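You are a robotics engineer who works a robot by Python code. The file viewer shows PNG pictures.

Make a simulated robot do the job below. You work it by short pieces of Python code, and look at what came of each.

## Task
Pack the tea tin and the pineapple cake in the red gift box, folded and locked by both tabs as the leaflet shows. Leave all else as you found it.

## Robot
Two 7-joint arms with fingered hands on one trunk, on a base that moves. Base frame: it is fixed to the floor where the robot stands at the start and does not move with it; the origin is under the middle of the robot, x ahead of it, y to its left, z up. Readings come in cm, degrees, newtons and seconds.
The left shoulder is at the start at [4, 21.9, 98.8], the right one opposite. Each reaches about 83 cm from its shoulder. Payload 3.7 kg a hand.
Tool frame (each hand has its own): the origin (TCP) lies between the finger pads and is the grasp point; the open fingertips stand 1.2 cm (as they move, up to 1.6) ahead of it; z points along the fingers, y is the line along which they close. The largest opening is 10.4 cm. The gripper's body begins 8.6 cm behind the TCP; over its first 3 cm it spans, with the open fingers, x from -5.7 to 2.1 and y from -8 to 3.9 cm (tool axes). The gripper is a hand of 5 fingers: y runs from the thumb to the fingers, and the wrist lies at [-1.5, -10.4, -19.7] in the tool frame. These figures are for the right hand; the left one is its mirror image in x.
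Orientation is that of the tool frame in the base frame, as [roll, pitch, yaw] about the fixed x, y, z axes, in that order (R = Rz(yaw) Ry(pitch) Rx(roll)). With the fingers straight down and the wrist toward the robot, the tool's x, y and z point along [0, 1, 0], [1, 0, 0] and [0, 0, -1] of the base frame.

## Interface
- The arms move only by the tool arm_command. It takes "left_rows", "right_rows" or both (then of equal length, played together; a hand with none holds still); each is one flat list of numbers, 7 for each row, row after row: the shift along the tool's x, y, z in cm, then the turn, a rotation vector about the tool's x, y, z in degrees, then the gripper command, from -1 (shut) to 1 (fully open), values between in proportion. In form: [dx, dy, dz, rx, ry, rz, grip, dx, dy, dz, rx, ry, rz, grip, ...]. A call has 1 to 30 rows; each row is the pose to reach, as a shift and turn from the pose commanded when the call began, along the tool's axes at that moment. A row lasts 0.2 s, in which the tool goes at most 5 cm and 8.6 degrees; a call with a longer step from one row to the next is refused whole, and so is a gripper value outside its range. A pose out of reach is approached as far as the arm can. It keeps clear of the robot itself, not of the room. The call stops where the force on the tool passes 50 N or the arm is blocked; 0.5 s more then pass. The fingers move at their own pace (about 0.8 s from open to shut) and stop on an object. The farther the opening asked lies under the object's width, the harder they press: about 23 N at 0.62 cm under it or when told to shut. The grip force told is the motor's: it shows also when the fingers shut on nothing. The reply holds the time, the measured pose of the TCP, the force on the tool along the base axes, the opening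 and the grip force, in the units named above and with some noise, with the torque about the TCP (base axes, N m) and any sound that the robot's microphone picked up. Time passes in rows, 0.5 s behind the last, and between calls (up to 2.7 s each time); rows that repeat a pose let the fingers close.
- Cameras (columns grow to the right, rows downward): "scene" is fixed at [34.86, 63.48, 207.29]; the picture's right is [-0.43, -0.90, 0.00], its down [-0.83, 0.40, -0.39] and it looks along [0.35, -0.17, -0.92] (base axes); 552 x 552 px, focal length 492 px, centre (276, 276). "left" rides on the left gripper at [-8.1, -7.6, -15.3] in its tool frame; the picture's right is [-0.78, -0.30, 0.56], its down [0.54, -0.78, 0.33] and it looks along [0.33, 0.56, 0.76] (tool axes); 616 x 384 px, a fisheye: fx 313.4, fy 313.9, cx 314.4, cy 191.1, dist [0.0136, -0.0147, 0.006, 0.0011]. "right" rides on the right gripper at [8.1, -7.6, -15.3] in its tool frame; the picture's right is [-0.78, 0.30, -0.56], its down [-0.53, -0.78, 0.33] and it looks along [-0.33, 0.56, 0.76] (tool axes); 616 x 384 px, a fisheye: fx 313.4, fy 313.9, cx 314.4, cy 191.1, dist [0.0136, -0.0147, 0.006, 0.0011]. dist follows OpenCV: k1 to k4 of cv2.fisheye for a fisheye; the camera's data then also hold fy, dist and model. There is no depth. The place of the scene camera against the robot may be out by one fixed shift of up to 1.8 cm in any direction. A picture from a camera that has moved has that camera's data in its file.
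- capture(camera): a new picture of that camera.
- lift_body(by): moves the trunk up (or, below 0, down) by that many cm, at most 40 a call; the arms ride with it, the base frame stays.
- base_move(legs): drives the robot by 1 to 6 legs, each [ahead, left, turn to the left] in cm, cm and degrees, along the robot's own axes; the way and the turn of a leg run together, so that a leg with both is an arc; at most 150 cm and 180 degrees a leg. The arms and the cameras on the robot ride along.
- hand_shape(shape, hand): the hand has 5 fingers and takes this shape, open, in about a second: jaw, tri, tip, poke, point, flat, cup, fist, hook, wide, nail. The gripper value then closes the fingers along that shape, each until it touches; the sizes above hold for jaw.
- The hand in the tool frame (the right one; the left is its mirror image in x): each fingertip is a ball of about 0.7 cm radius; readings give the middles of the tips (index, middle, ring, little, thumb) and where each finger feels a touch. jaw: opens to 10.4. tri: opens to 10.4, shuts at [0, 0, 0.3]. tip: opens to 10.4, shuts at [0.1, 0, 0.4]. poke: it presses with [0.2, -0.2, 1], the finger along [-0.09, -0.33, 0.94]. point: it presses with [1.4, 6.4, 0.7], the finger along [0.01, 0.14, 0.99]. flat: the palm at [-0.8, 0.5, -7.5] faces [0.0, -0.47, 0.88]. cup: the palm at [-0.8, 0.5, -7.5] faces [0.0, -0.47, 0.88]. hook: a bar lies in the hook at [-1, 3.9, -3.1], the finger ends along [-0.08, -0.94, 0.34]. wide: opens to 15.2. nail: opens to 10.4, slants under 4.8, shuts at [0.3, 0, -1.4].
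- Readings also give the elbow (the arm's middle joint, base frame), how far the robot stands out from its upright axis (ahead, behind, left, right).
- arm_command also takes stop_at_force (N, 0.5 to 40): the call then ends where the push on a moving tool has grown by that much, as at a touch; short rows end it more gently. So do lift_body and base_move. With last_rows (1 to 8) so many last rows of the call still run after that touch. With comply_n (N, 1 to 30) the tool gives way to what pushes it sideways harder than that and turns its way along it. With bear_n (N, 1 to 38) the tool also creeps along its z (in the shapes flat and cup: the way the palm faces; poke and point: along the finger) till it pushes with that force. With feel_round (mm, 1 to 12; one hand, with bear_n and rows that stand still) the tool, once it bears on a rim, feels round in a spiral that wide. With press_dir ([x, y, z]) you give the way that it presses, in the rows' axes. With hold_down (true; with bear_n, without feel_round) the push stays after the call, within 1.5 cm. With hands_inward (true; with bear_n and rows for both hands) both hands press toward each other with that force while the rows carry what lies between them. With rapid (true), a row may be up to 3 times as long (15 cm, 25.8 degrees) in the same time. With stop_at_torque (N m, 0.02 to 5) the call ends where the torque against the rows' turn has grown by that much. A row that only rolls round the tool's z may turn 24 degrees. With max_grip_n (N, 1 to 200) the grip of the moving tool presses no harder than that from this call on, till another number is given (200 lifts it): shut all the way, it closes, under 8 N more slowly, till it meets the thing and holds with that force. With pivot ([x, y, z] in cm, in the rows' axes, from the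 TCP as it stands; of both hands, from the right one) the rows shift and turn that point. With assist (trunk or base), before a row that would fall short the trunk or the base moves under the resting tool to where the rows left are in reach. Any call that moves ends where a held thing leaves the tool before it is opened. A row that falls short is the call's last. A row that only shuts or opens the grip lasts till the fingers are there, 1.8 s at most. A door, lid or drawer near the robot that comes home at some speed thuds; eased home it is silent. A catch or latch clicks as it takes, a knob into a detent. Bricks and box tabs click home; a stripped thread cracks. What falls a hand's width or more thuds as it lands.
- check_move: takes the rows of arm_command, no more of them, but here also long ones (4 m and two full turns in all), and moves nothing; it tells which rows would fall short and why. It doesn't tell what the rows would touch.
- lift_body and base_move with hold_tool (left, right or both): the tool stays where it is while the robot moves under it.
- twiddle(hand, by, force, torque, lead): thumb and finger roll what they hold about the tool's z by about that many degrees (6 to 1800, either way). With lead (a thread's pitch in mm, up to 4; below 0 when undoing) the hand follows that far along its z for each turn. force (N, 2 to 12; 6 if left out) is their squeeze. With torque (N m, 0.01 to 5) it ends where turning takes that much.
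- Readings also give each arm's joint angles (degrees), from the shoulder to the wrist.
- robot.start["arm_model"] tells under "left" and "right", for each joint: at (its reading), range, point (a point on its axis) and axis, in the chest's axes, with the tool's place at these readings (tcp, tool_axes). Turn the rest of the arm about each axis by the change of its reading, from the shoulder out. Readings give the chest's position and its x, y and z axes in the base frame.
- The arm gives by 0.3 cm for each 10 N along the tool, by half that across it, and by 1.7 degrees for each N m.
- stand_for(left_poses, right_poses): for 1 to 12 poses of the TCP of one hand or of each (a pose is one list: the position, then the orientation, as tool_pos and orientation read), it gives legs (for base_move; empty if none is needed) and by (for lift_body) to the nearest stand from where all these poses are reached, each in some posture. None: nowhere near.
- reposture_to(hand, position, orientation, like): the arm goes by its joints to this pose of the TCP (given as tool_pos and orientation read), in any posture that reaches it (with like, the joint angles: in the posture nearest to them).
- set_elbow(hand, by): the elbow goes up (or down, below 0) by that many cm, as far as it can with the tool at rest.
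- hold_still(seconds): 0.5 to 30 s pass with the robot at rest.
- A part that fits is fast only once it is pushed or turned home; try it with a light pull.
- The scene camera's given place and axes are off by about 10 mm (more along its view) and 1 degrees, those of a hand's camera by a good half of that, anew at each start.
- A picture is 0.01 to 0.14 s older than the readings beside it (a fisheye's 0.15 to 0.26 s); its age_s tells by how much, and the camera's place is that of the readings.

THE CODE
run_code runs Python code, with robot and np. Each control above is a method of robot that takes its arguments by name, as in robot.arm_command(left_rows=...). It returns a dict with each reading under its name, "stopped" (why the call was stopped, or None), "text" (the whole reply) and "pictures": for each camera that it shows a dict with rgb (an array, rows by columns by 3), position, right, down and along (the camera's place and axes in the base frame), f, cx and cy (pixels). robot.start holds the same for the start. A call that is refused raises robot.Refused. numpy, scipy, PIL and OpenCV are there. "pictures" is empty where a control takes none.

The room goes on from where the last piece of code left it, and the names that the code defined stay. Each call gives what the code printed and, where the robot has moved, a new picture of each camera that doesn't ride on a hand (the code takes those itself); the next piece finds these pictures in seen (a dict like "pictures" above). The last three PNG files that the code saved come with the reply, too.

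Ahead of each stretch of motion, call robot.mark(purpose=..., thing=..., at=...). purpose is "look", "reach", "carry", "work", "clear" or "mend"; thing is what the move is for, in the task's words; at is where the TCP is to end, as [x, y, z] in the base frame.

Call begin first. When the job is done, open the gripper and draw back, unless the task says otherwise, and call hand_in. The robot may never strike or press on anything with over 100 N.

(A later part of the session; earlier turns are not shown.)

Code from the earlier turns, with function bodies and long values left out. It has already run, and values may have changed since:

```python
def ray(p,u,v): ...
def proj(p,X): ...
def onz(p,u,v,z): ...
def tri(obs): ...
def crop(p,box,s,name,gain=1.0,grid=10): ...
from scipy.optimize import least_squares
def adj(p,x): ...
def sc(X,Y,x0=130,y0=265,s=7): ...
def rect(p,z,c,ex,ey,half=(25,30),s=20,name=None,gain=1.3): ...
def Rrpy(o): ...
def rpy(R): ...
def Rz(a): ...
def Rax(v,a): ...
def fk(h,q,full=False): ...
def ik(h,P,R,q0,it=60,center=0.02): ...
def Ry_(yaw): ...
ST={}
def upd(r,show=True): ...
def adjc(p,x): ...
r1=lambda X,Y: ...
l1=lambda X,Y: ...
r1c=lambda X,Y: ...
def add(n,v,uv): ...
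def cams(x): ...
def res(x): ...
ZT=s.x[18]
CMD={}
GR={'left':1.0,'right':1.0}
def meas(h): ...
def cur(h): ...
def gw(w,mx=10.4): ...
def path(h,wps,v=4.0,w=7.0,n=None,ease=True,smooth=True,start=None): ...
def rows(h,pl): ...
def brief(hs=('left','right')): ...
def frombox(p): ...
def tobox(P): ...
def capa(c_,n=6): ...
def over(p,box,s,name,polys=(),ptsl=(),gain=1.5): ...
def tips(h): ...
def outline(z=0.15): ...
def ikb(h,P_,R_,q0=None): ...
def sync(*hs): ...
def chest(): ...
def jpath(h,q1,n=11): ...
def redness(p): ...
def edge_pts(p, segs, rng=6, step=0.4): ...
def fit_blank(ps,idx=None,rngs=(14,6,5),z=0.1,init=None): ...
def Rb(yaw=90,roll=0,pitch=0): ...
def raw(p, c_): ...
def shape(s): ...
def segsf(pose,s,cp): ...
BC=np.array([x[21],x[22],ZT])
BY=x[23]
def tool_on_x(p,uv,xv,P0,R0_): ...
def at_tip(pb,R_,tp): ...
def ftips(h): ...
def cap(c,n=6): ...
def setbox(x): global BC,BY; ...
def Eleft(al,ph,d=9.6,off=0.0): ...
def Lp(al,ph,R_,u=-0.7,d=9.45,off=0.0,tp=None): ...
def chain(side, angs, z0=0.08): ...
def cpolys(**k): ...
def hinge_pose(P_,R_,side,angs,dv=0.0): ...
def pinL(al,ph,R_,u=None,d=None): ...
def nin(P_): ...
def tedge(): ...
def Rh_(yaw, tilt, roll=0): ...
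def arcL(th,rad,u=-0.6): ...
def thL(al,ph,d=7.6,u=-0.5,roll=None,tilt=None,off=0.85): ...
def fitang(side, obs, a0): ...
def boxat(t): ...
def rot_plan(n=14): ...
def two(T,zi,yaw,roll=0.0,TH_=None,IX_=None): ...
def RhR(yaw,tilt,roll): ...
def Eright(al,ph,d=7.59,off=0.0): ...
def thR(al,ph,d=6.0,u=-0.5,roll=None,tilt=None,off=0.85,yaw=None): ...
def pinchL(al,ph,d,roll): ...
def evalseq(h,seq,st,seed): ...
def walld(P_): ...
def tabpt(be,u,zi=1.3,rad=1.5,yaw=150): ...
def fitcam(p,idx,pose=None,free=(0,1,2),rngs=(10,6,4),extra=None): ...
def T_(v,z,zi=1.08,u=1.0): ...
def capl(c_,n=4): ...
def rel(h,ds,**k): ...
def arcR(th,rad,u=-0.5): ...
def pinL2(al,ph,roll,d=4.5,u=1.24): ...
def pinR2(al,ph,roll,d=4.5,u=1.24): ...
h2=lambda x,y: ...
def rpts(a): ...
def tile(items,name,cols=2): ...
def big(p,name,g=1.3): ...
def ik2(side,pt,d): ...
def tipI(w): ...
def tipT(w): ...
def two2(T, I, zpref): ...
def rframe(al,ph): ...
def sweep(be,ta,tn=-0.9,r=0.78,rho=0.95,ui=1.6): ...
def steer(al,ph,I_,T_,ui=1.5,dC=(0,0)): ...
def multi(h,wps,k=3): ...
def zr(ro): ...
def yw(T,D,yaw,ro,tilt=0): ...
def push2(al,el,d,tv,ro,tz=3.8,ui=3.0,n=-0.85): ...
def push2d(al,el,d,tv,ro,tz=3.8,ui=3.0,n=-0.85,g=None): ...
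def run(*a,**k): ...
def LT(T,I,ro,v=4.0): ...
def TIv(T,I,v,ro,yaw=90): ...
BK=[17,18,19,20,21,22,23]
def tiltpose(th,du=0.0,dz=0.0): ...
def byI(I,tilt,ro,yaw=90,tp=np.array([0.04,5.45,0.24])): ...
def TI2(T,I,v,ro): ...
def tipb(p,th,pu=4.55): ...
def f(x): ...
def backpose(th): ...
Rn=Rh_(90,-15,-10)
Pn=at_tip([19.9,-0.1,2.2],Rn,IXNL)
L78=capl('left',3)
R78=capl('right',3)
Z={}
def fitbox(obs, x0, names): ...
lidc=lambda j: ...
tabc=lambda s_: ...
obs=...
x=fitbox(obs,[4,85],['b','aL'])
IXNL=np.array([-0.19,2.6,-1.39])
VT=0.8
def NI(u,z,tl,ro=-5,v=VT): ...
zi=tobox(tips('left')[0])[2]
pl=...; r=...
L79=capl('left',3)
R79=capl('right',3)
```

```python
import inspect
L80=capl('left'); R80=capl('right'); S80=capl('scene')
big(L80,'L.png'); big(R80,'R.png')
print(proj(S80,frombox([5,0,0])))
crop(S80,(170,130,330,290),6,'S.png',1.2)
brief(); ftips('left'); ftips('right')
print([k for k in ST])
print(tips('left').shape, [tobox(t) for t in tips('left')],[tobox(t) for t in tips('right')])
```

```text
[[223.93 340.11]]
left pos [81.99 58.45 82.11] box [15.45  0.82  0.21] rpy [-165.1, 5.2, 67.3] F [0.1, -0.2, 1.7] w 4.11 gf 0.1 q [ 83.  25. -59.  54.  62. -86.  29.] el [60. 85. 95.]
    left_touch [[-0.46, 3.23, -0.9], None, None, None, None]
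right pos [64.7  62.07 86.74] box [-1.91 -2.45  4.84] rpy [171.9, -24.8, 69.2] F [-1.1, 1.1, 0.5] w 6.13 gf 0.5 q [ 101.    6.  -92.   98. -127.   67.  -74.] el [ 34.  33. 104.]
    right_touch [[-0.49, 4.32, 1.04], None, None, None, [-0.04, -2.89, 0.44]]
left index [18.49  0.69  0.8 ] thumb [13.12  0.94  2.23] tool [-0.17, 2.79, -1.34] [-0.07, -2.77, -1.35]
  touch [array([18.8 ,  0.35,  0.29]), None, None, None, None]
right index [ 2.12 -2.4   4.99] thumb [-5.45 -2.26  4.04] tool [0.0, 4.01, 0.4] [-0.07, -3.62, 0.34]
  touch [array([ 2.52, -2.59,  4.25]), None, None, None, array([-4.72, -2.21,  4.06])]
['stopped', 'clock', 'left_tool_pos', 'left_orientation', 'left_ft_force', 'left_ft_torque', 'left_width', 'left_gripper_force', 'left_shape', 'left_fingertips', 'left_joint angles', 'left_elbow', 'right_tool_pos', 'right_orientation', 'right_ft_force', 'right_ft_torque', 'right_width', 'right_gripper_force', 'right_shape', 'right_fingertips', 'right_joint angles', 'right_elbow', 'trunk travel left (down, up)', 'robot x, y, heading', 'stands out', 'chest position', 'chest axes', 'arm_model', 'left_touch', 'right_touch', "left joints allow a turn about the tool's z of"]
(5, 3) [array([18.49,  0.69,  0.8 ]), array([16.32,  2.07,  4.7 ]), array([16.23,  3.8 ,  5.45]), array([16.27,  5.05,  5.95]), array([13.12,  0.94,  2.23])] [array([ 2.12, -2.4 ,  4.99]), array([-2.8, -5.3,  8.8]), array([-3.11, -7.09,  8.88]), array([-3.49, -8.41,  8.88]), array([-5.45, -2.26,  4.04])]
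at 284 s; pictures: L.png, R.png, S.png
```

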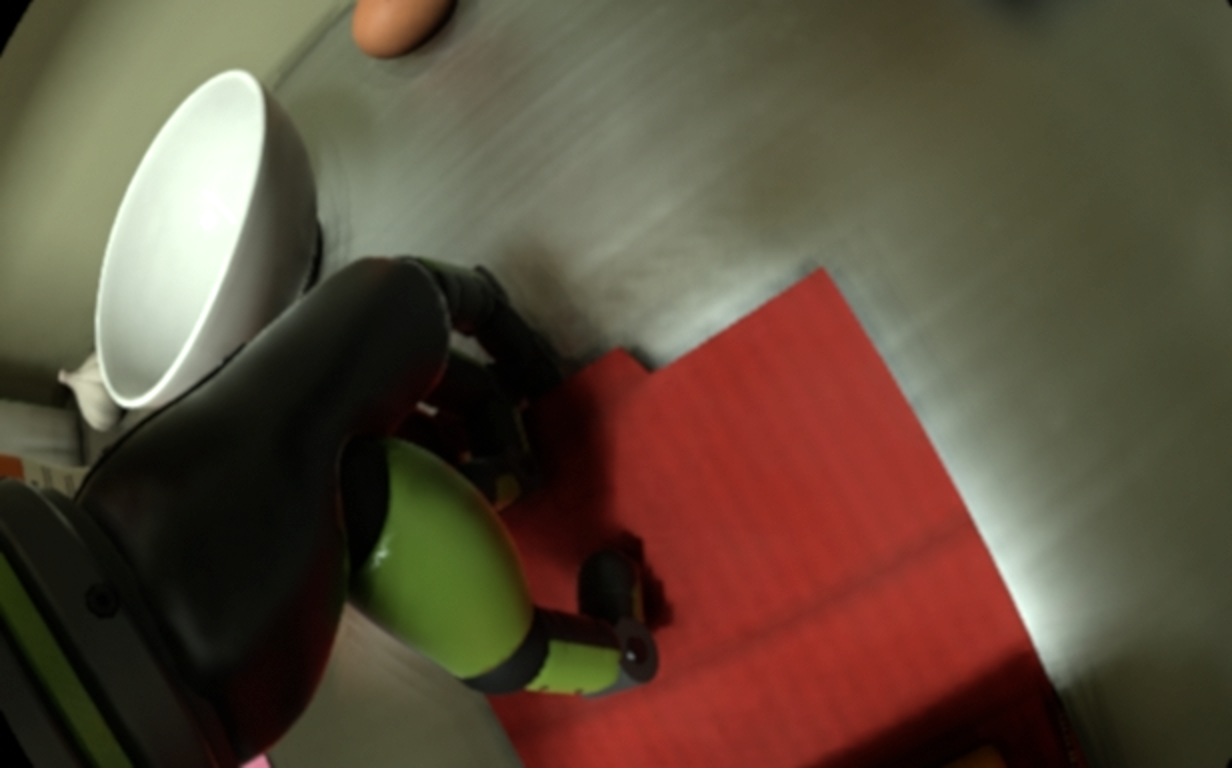

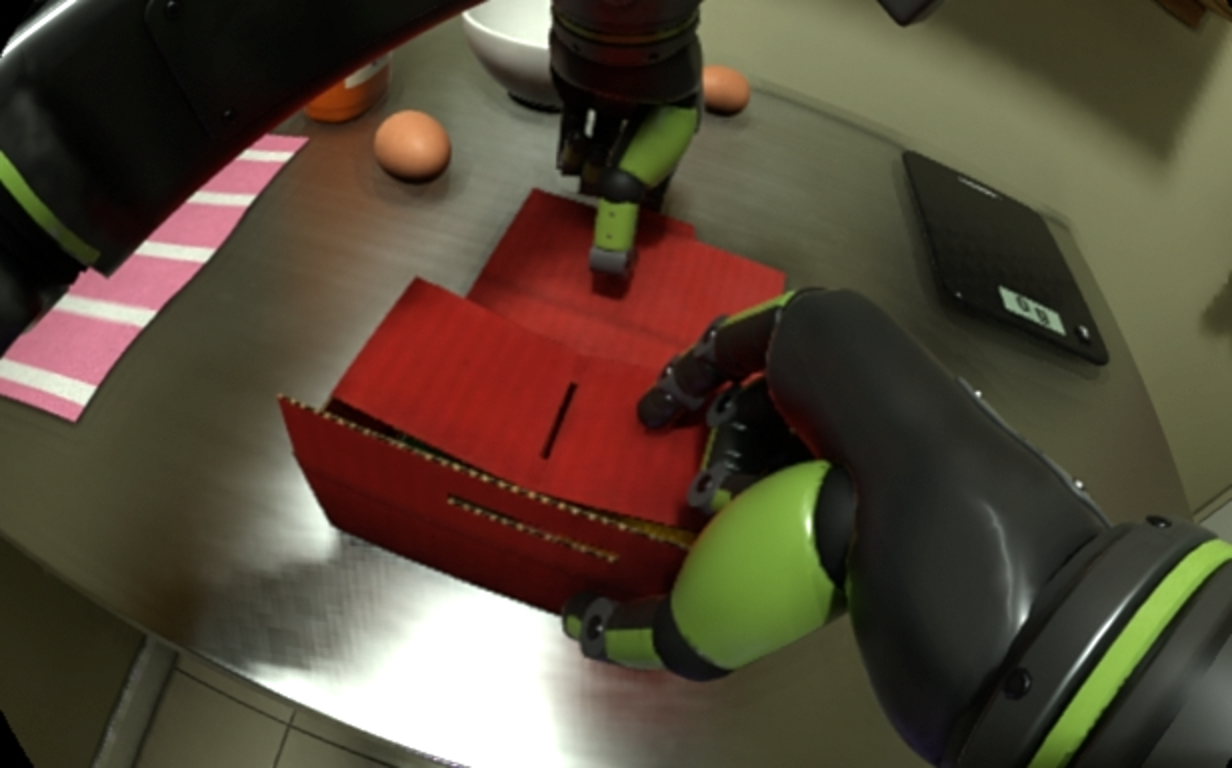

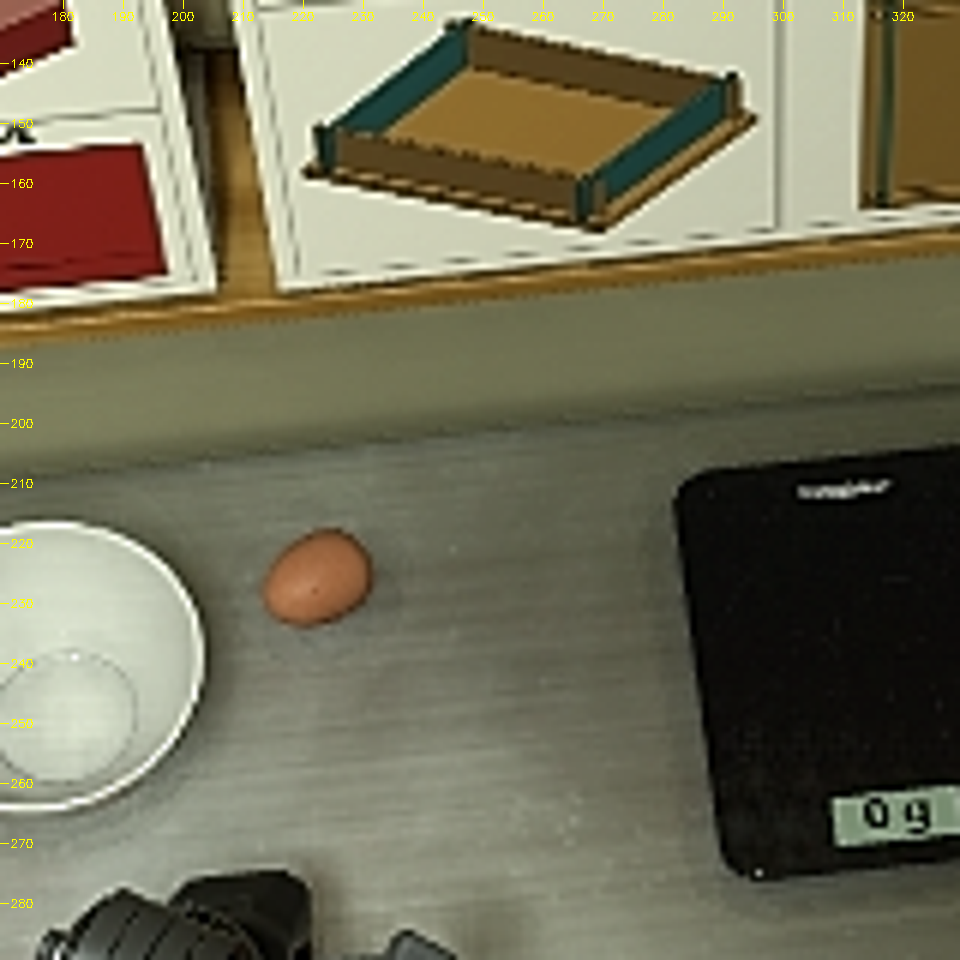

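```python
crop(S80,(130,260,310,420),6,'S.png',1.3)
tile([(L80,(220,130,340,230),7,2.5),(R80,(260,70,380,170),7,2.2)],'T.png')
# leaflet again
crop(S80,(0,0,260,200),5,'F.png',1.0)
```

```text
at 284 s; pictures: t.png, T.png, F.png
```

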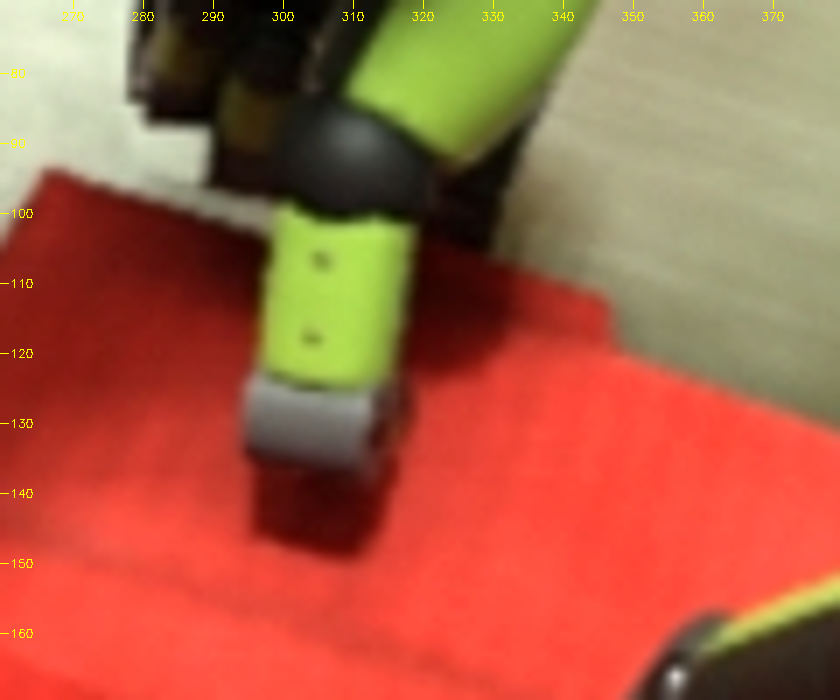

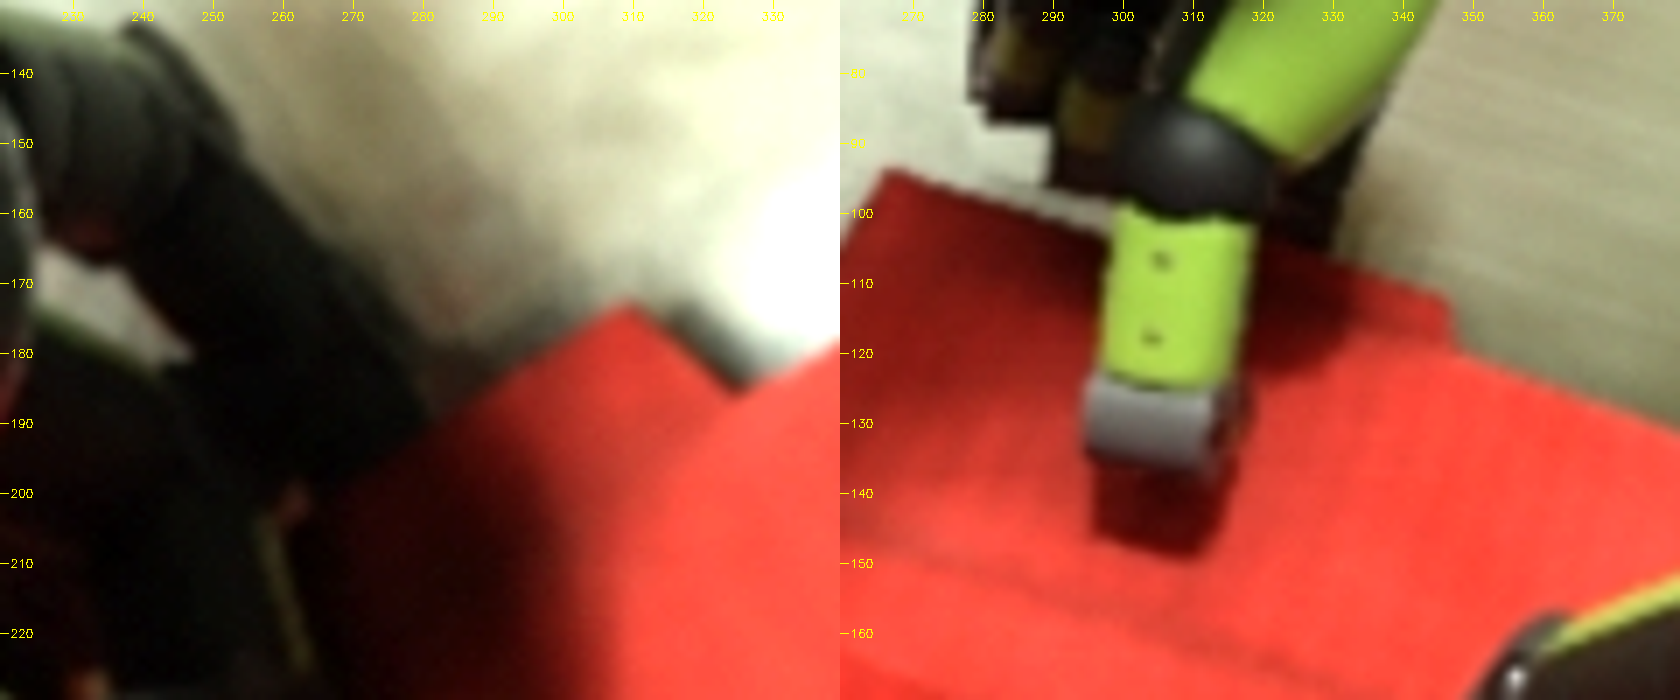

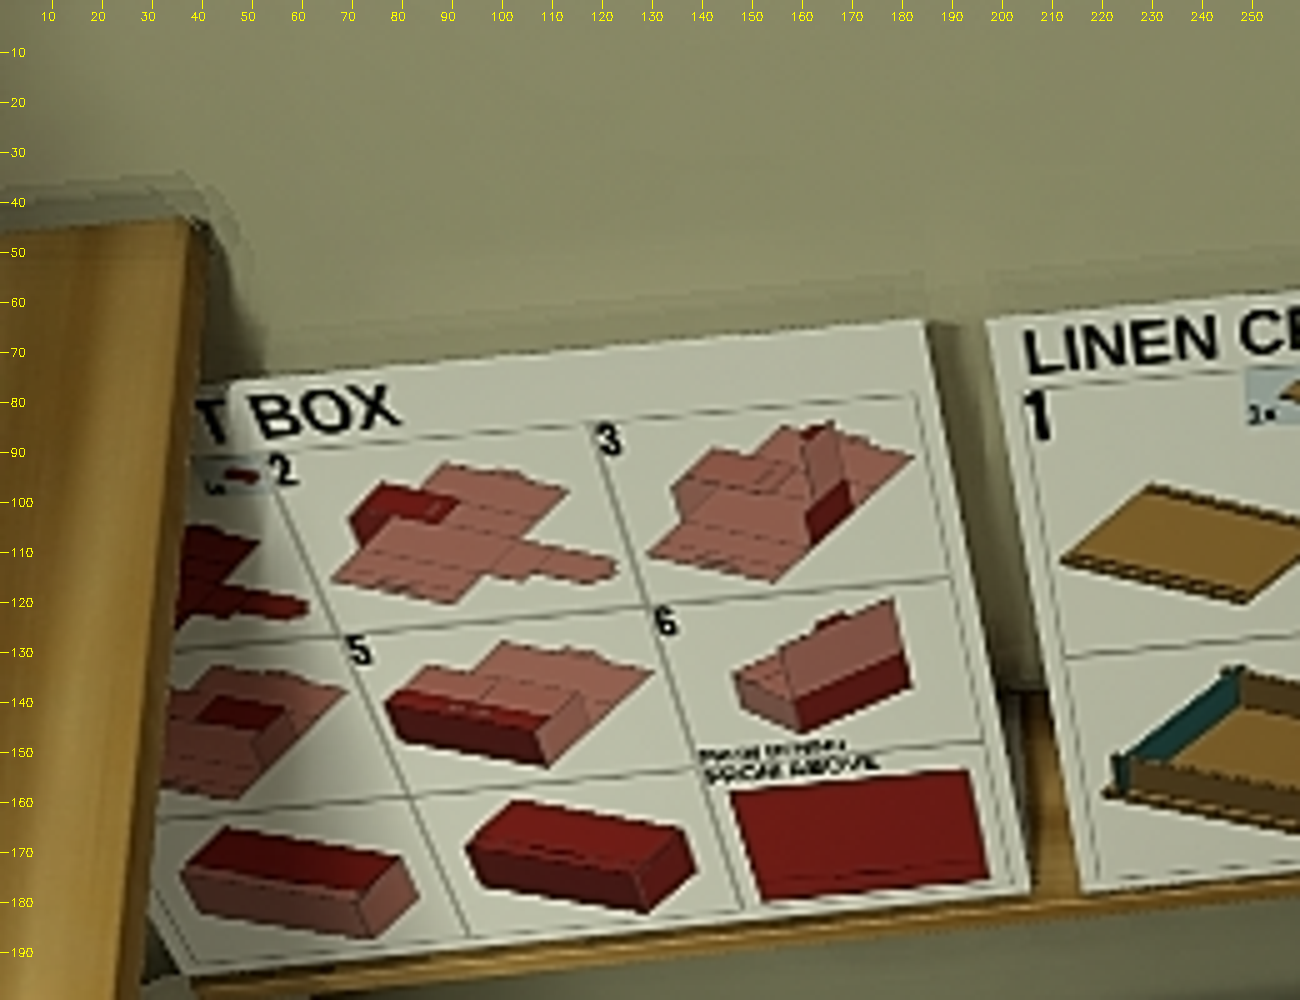

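```python
for nm,a,b in [('lid corner',(822,267),(787,274)),('tab tip',(620,347),(693,225)),('tab root',(651,372),(696,240))]:
    X,e=tri([(L80,*h2(*a)),(R80,*h2(*b))]); print(nm,tobox(X),e)
over(L80,(200,100,560,384),4,'L.png',cpolys(B=[5,0,0]),tips('left'),2.0)
over(R80,(120,60,420,320),4,'R.png',cpolys(B=[5,0,0],F=[90,20],L=[82,100]),tips('left'),1.6)
print(VT,CMD['left'] is None, tobox(cur('left')[0]), GR)
```

```text
lid corner [16.82 -7.48  1.85] [0.05, 0.05]
tab tip [17.98 -1.77  1.97] [0.07, 0.07]
tab root [16.97 -2.17  1.77] [0.05, 0.05]
0.8 False [15.52  0.98  0.2 ] {'left': -0.23076923076923084, 'right': 0.34615384615384603}
at 284 s; pictures: L.png, R.png
```

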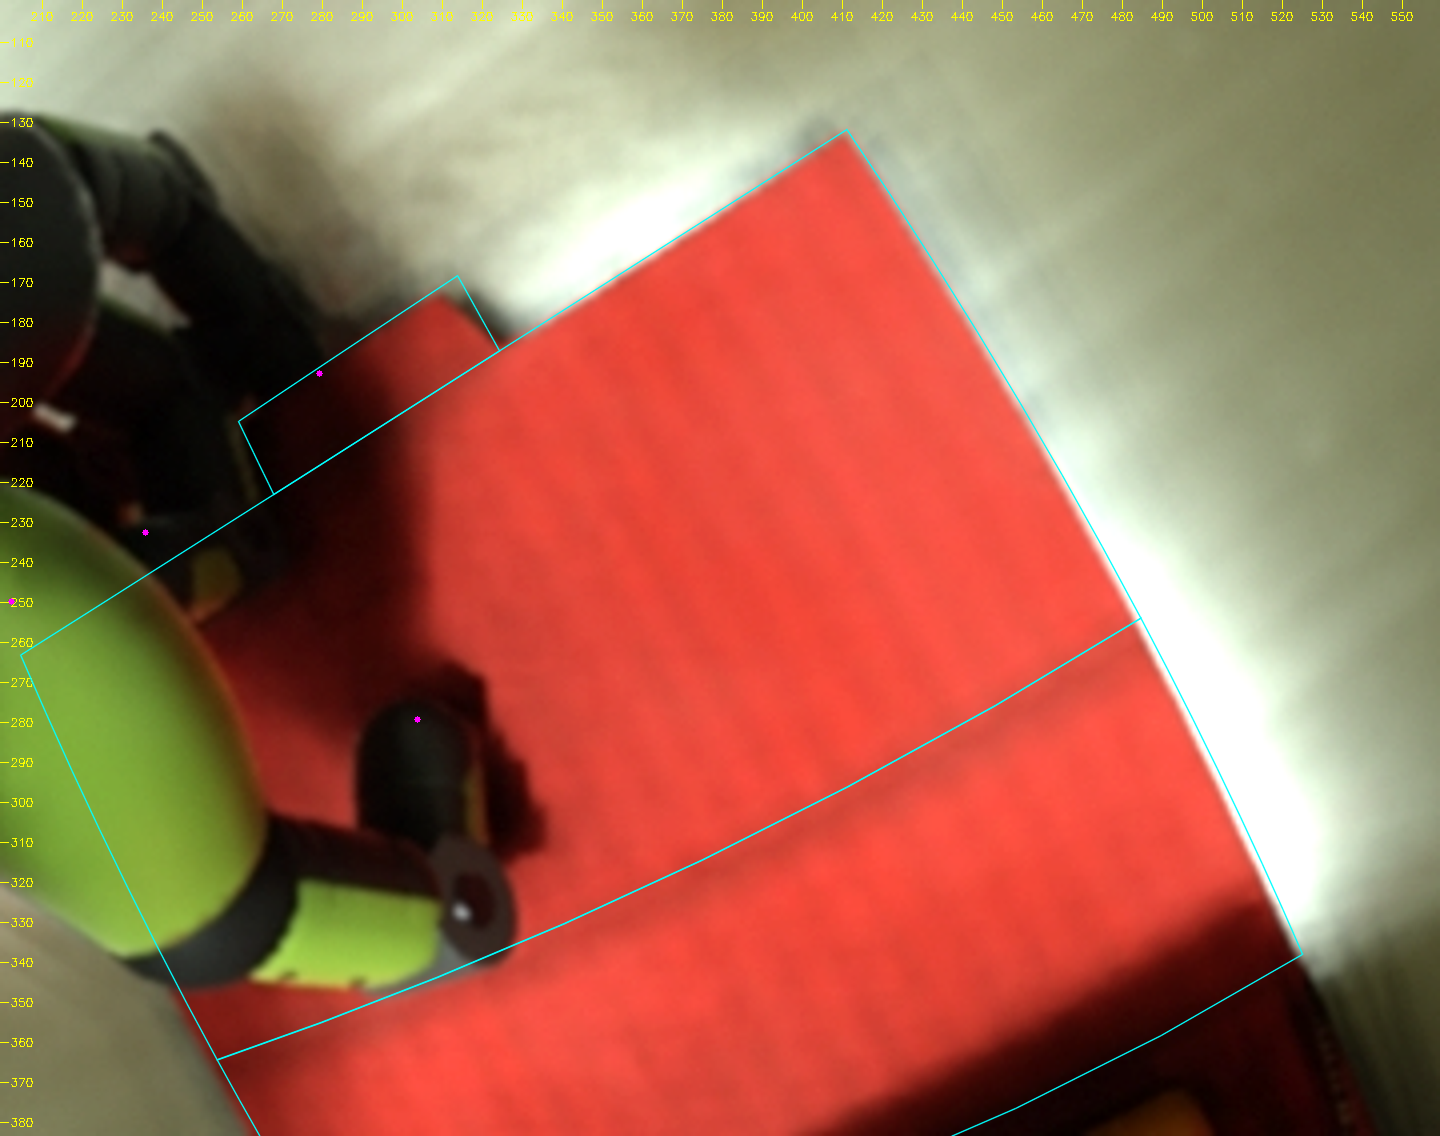

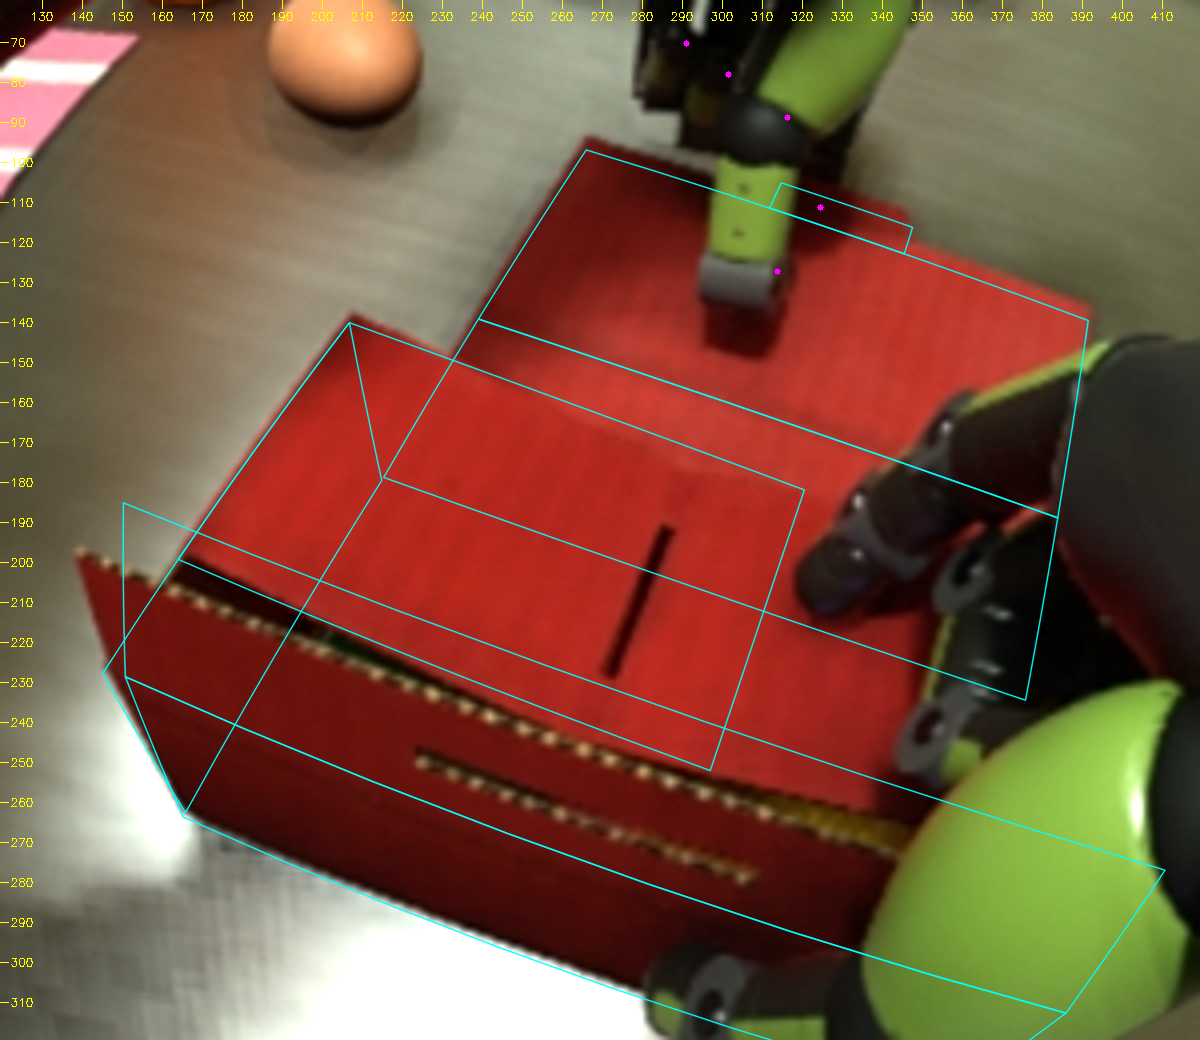

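```python
w1=NI(18.25,0.9,-9); w2=NI(18.05,0.95,-0.5)
robot.mark(purpose='work',thing='lid tab of the red gift box',at=[float(x) for x in w2[0]])
pl=path('left',[w1,w2],n=7)
r=run(left=pl,stop_at_force=7)
ftips('left')
L81=capl('left'); R81=capl('right')
tile([(L81,(220,130,380,290),5,2.5),(R81,(240,50,400,210),5,2.2)],'T.png')
```

```text
t 285.6 stopped None {}
left pos [81.9  58.43 81.49] box [15.38  0.77 -0.41] rpy [-178.9, 5.1, 67.6] F [0.1, 0.7, 5.3] w 4.13 gf 0.0 q [ 77.  33. -59.  74.  53. -78.  41.] el [59. 89. 93.]
    left_touch [[-0.07, 2.4, -1.66], None, None, None, [0.15, -2.11, -0.75]]
left index [18.24  0.85  0.82] thumb [12.7   0.74  1.26] tool [-0.03, 2.84, -1.29] [-0.17, -2.71, -1.61]
  touch [array([17.81,  0.84,  1.2 ]), None, None, None, array([13.28,  0.98,  0.37])]
at 287 s; pictures: scene, t.png, T.png
```

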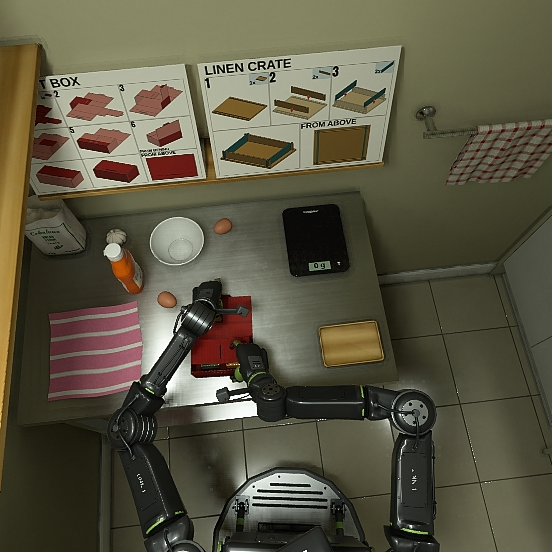

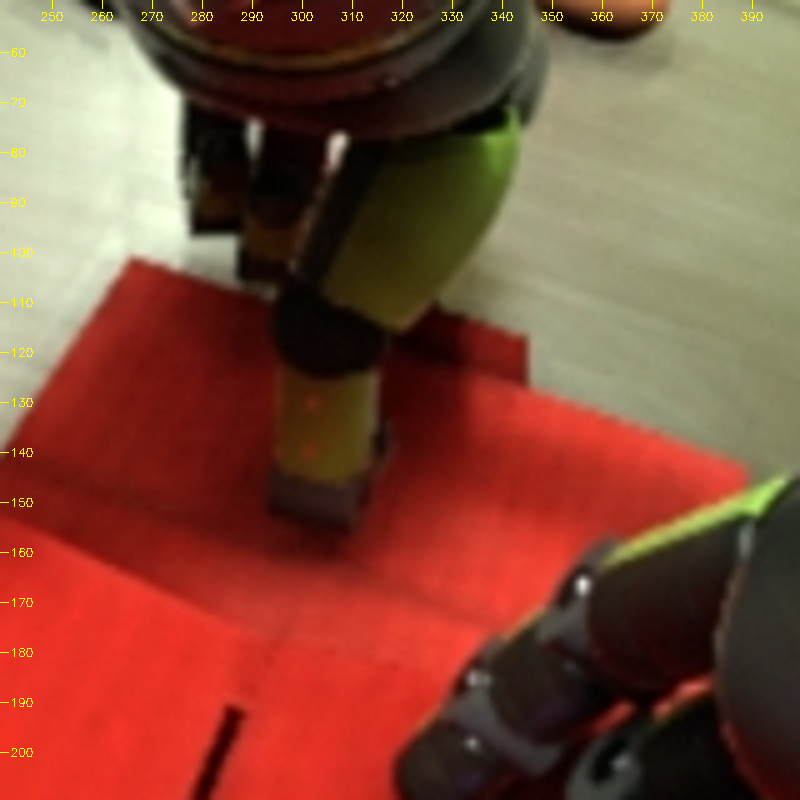

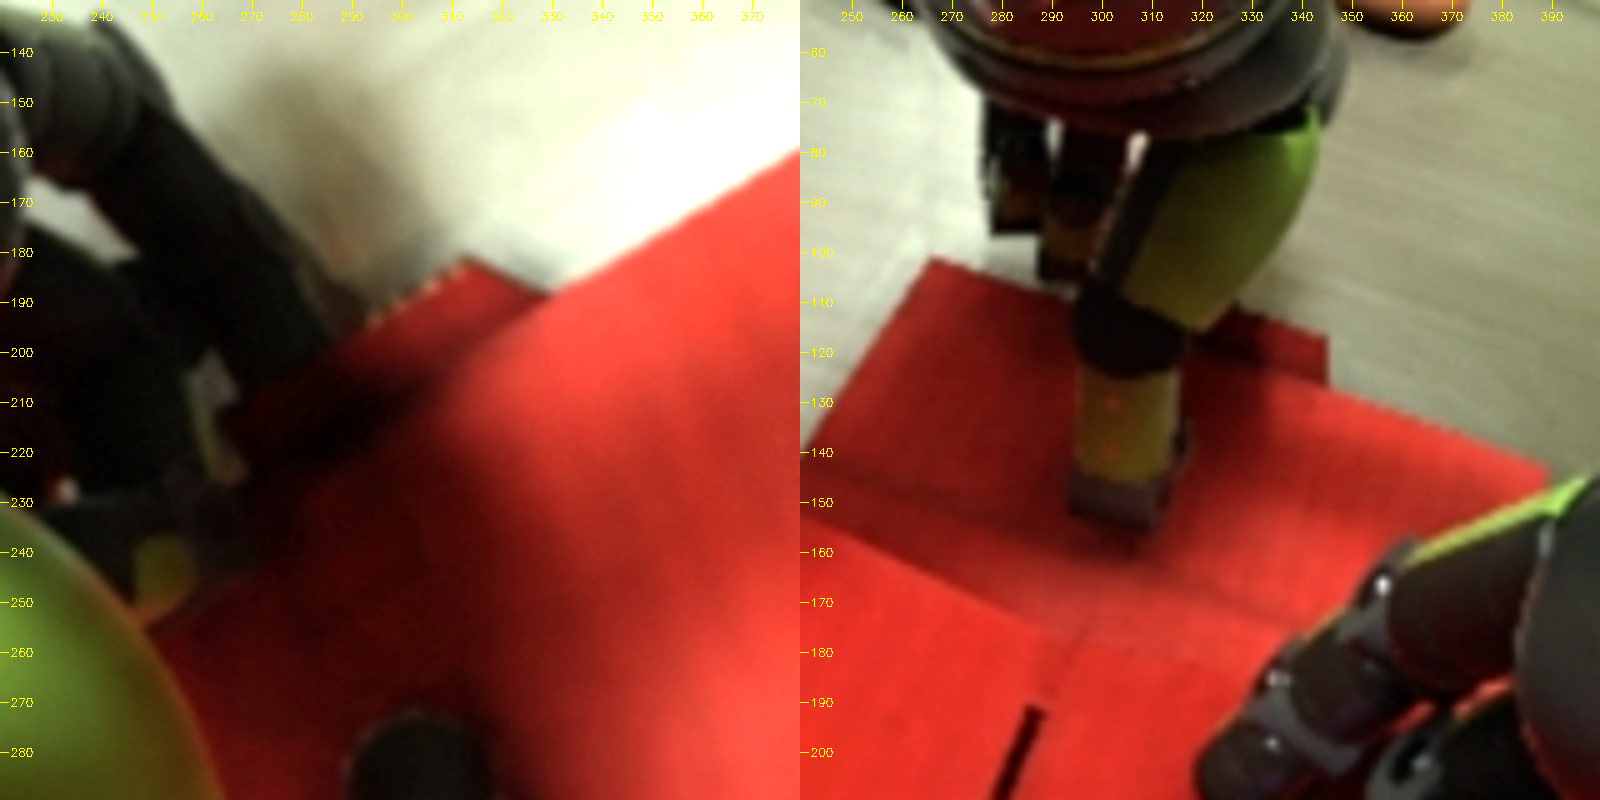

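```python
for nm,a,b in [('tab tip',(313,180.5),(345,116.5)),('tab root',(330,188.5),(345.3,126.5))]:
    X,e=tri([(L81,*a),(R81,*b)]); print(nm,tobox(X),e, tobox(onz(L81,*a,ZT+0.3)),tobox(onz(R81,*b,ZT+0.3)))
x=fit_blank([L81,R81],BK,z=0.2)
print(BC,BY)
tile([(L81,(240,150,350,260),8,4.0),(R81,(270,70,380,180),8,3.0)],'T.png')
```

```text
tab tip [17.45 -1.85  1.65] [0.15, 0.15] [18.3  -1.56  0.3 ] [19.59 -1.77  0.3 ]
tab root [17.11 -2.27  0.6 ] [0.15, 0.15] [17.2  -2.33  0.3 ] [17.67 -2.16  0.3 ]
fit [ 67.45  63.52 -22.83] n [54, 40] med 0.75
[67.4 63.6 81.9] -22.478964091813378
at 287 s; pictures: t.png, T.png
```

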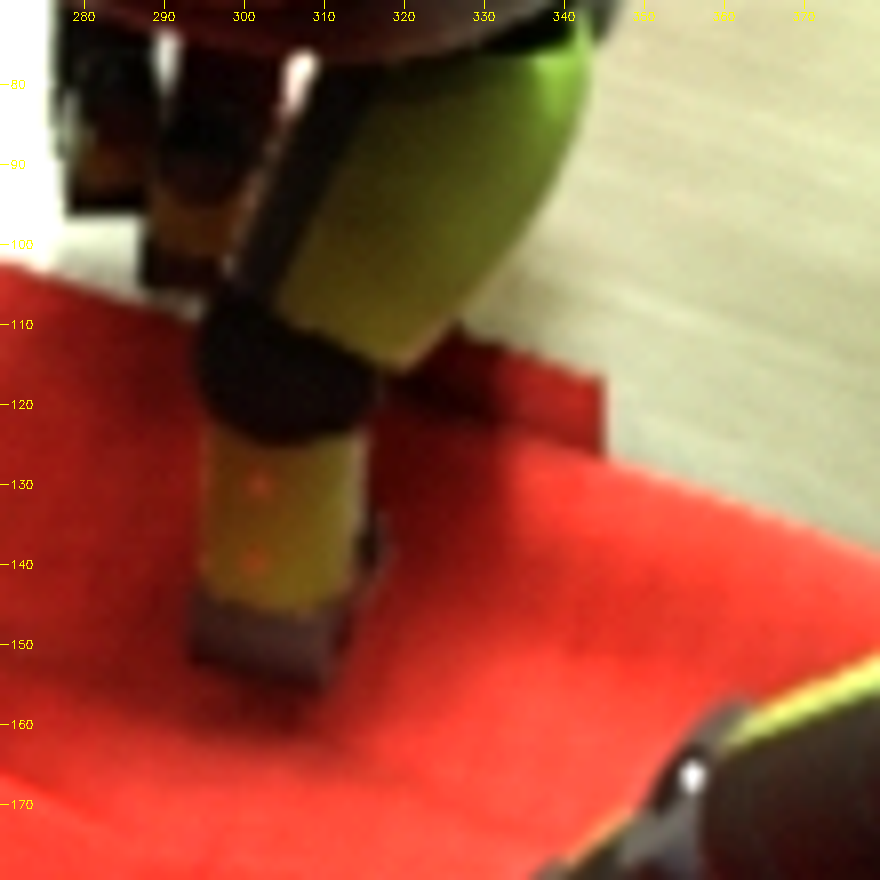

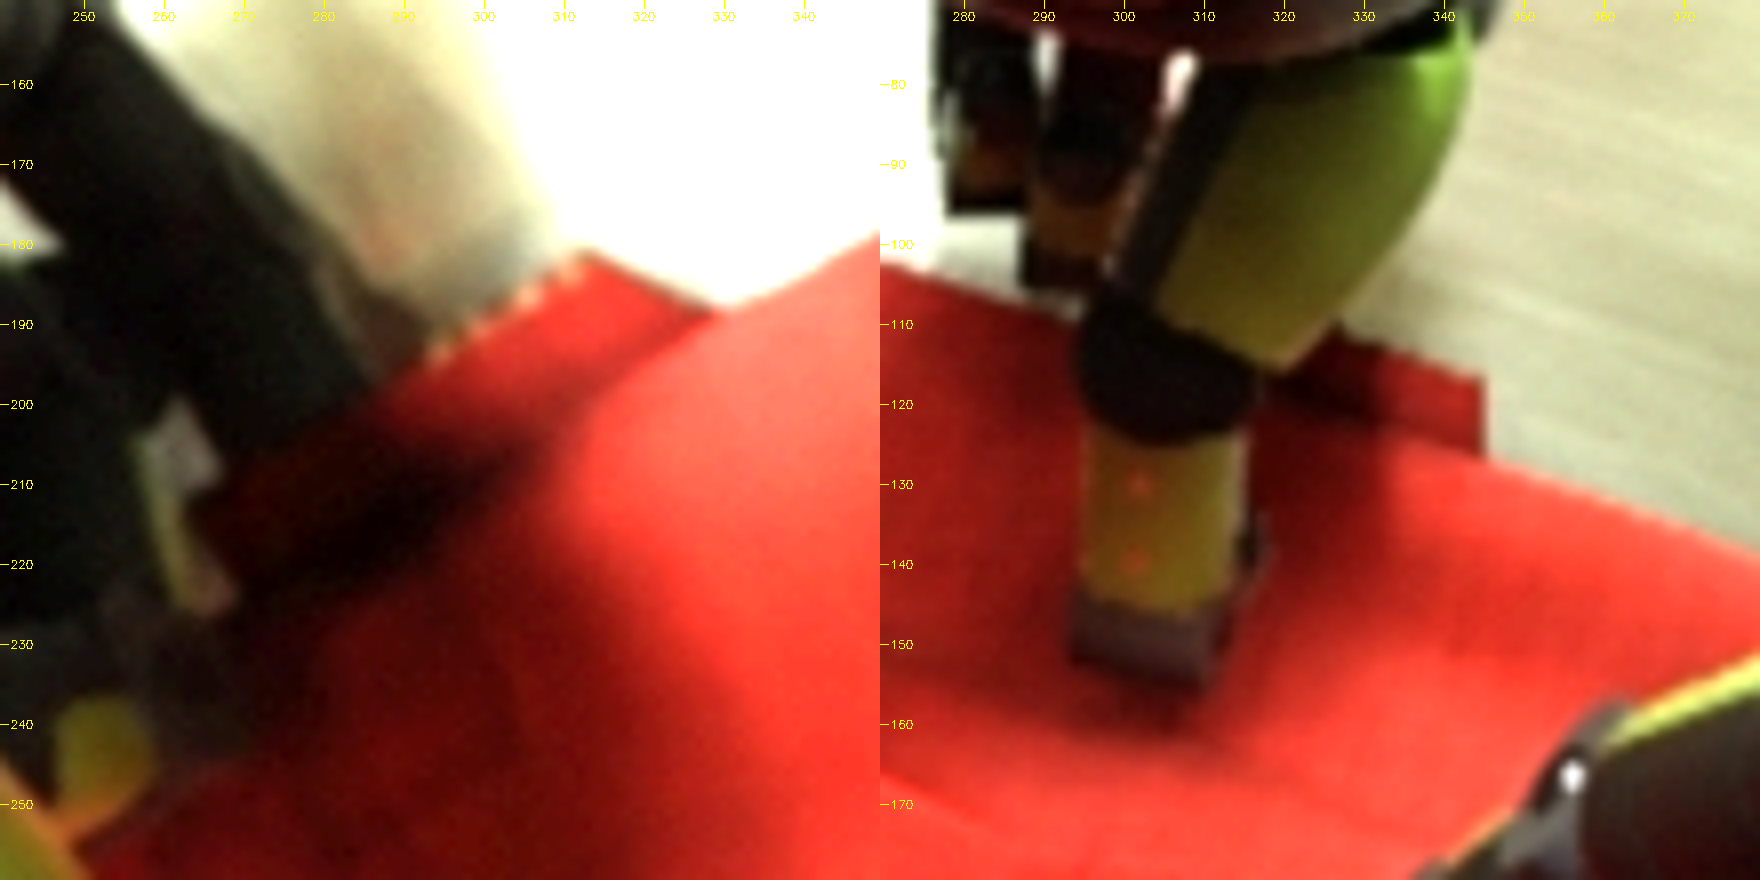

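```python
IXN2=np.array([-0.1,2.8,-1.33])
def NJ(u,z,zt=1.1,ro=-5,v=0.8):
    tl=np.degrees(np.arcsin((z-zt)/5.57)); R_=Rh_(90,tl,ro); return (at_tip([u,v,z],R_,IXN2),R_)
wp=[NJ(18.15,1.45),NJ(17.55,1.7),NJ(17.0,1.58),NJ(16.75,1.35)]
for P_,R_ in wp: print(tobox(P_+R_@IXN2),tobox(P_+R_@np.array([-0.07,-2.77,-1.35])),ikb('left',P_,R_))
robot.mark(purpose='work',thing='lid tab of the red gift box',at=[float(x) for x in wp[-1][0]])
pl=multi('left',wp,k=3)
r=run(left=pl,stop_at_force=6)
ftips('left')
L82=capl('left'); R82=capl('right')
tile([(L82,(240,150,350,260),8,4.0),(R82,(270,70,380,180),8,3.0)],'T.png')
```

```text
[18.15  0.8   1.45] [12.59  0.8   1.12] (array([ 80.,  38., -68.,  79.,  53., -72.,  47.]), np.float64(0.0), 43, array([59., 91., 94.]))
[17.55  0.8   1.7 ] [12.01  0.78  1.12] (array([ 79.,  39., -67.,  83.,  50., -71.,  50.]), np.float64(0.0), 44, array([59., 92., 94.]))
[17.    0.8   1.58] [11.45  0.79  1.12] (array([ 79.,  40., -68.,  84.,  52., -72.,  50.]), np.float64(0.0), 43, array([59., 92., 94.]))
[16.75  0.8   1.35] [11.18  0.81  1.12] (array([ 80.,  39., -69.,  82.,  55., -73.,  49.]), np.float64(0.0), 42, array([59., 92., 94.]))
t 289.3 stopped None {}
left pos [80.53 58.95 81.76] box [13.91  0.72 -0.14] rpy [177.6, 5.0, 67.9] F [0.7, 0.5, 1.5] w 3.94 gf 0.1 q [ 75.  37. -59.  83.  49. -78.  46.] el [59. 91. 92.]
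    left_touch [[0.16, 2.16, -0.69], None, None, None, None]
left index [16.42  0.77  1.29] thumb [10.99  0.7   1.21] tool [-0.09, 2.57, -1.32] [-0.12, -2.86, -1.46]
  touch [array([16.04,  0.96,  0.62]), None, None, None, None]
at 289 s; pictures: scene, t.png, T.png
```

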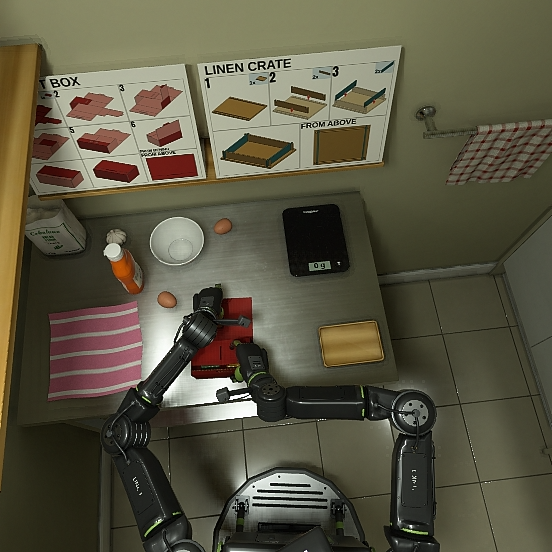

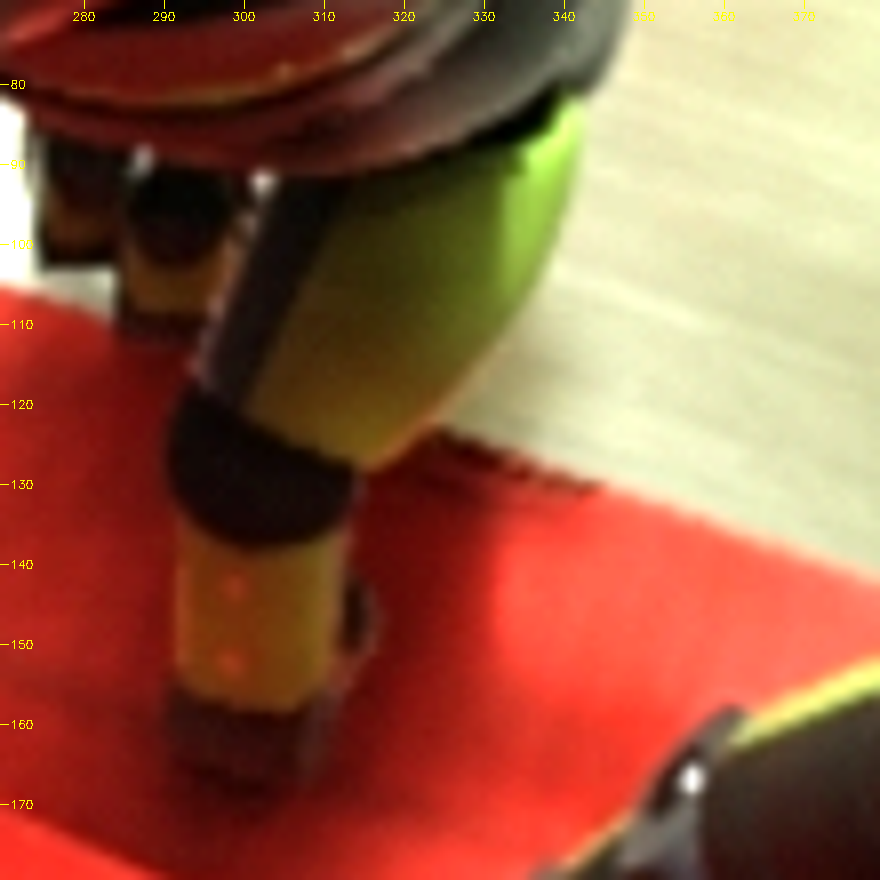

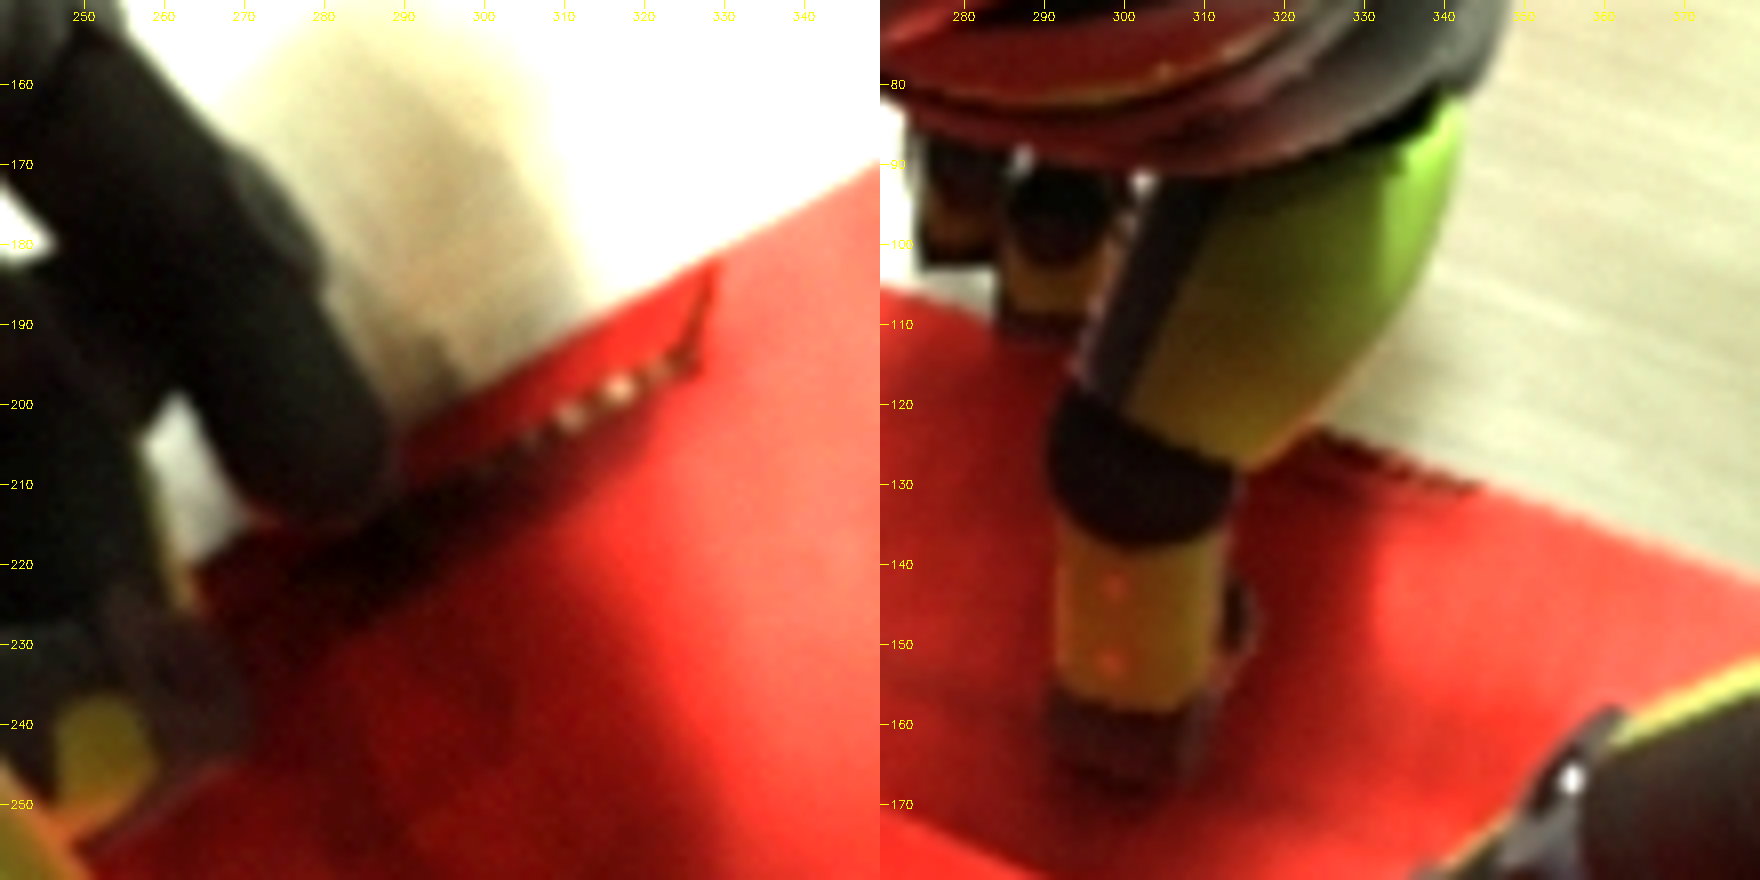

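```python
x=fit_blank([L82,R82],BK,z=0.2)
X,e=tri([(L82,329.5,181.5),(R82,344,130)]); print('root',tobox(X),e,tobox(onz(L82,329.5,181.5,ZT+0.35)))
root=tobox(onz(L82,329.5,181.5,ZT+0.35))
for a in (130,140,150,160,170,180):
    t=root+np.array([1.24*np.cos(np.radians(a)),0.4,1.24*np.sin(np.radians(a))]); print(a,proj(L82,frombox(t)),proj(R82,frombox(t)))
ftips('right')
```

```text
fit [ 66.96  63.66 -22.92] n [51, 37] med 0.39
root [17.08 -2.16 -0.13] [0.21, 0.21] [16.55 -2.48  0.35]
130 [[319.98 188.55]] [[345.73 128.57]]
140 [[322.06 191.78]] [[345.1  130.42]]
150 [[324.19 194.77]] [[344.46 132.29]]
160 [[326.29 197.4 ]] [[343.82 134.11]]
170 [[328.28 199.61]] [[343.2  135.82]]
180 [[330.1  201.31]] [[342.63 137.37]]
right index [ 1.98 -2.52  4.98] thumb [-5.52 -2.36  4.03] tool [-0.02, 3.94, 0.39] [-0.07, -3.62, 0.34]
  touch [array([ 2.4 , -2.65,  4.22]), None, None, None, array([-4.74, -2.44,  4.01])]
at 289 s; pictures: none, as the robot has not moved
```

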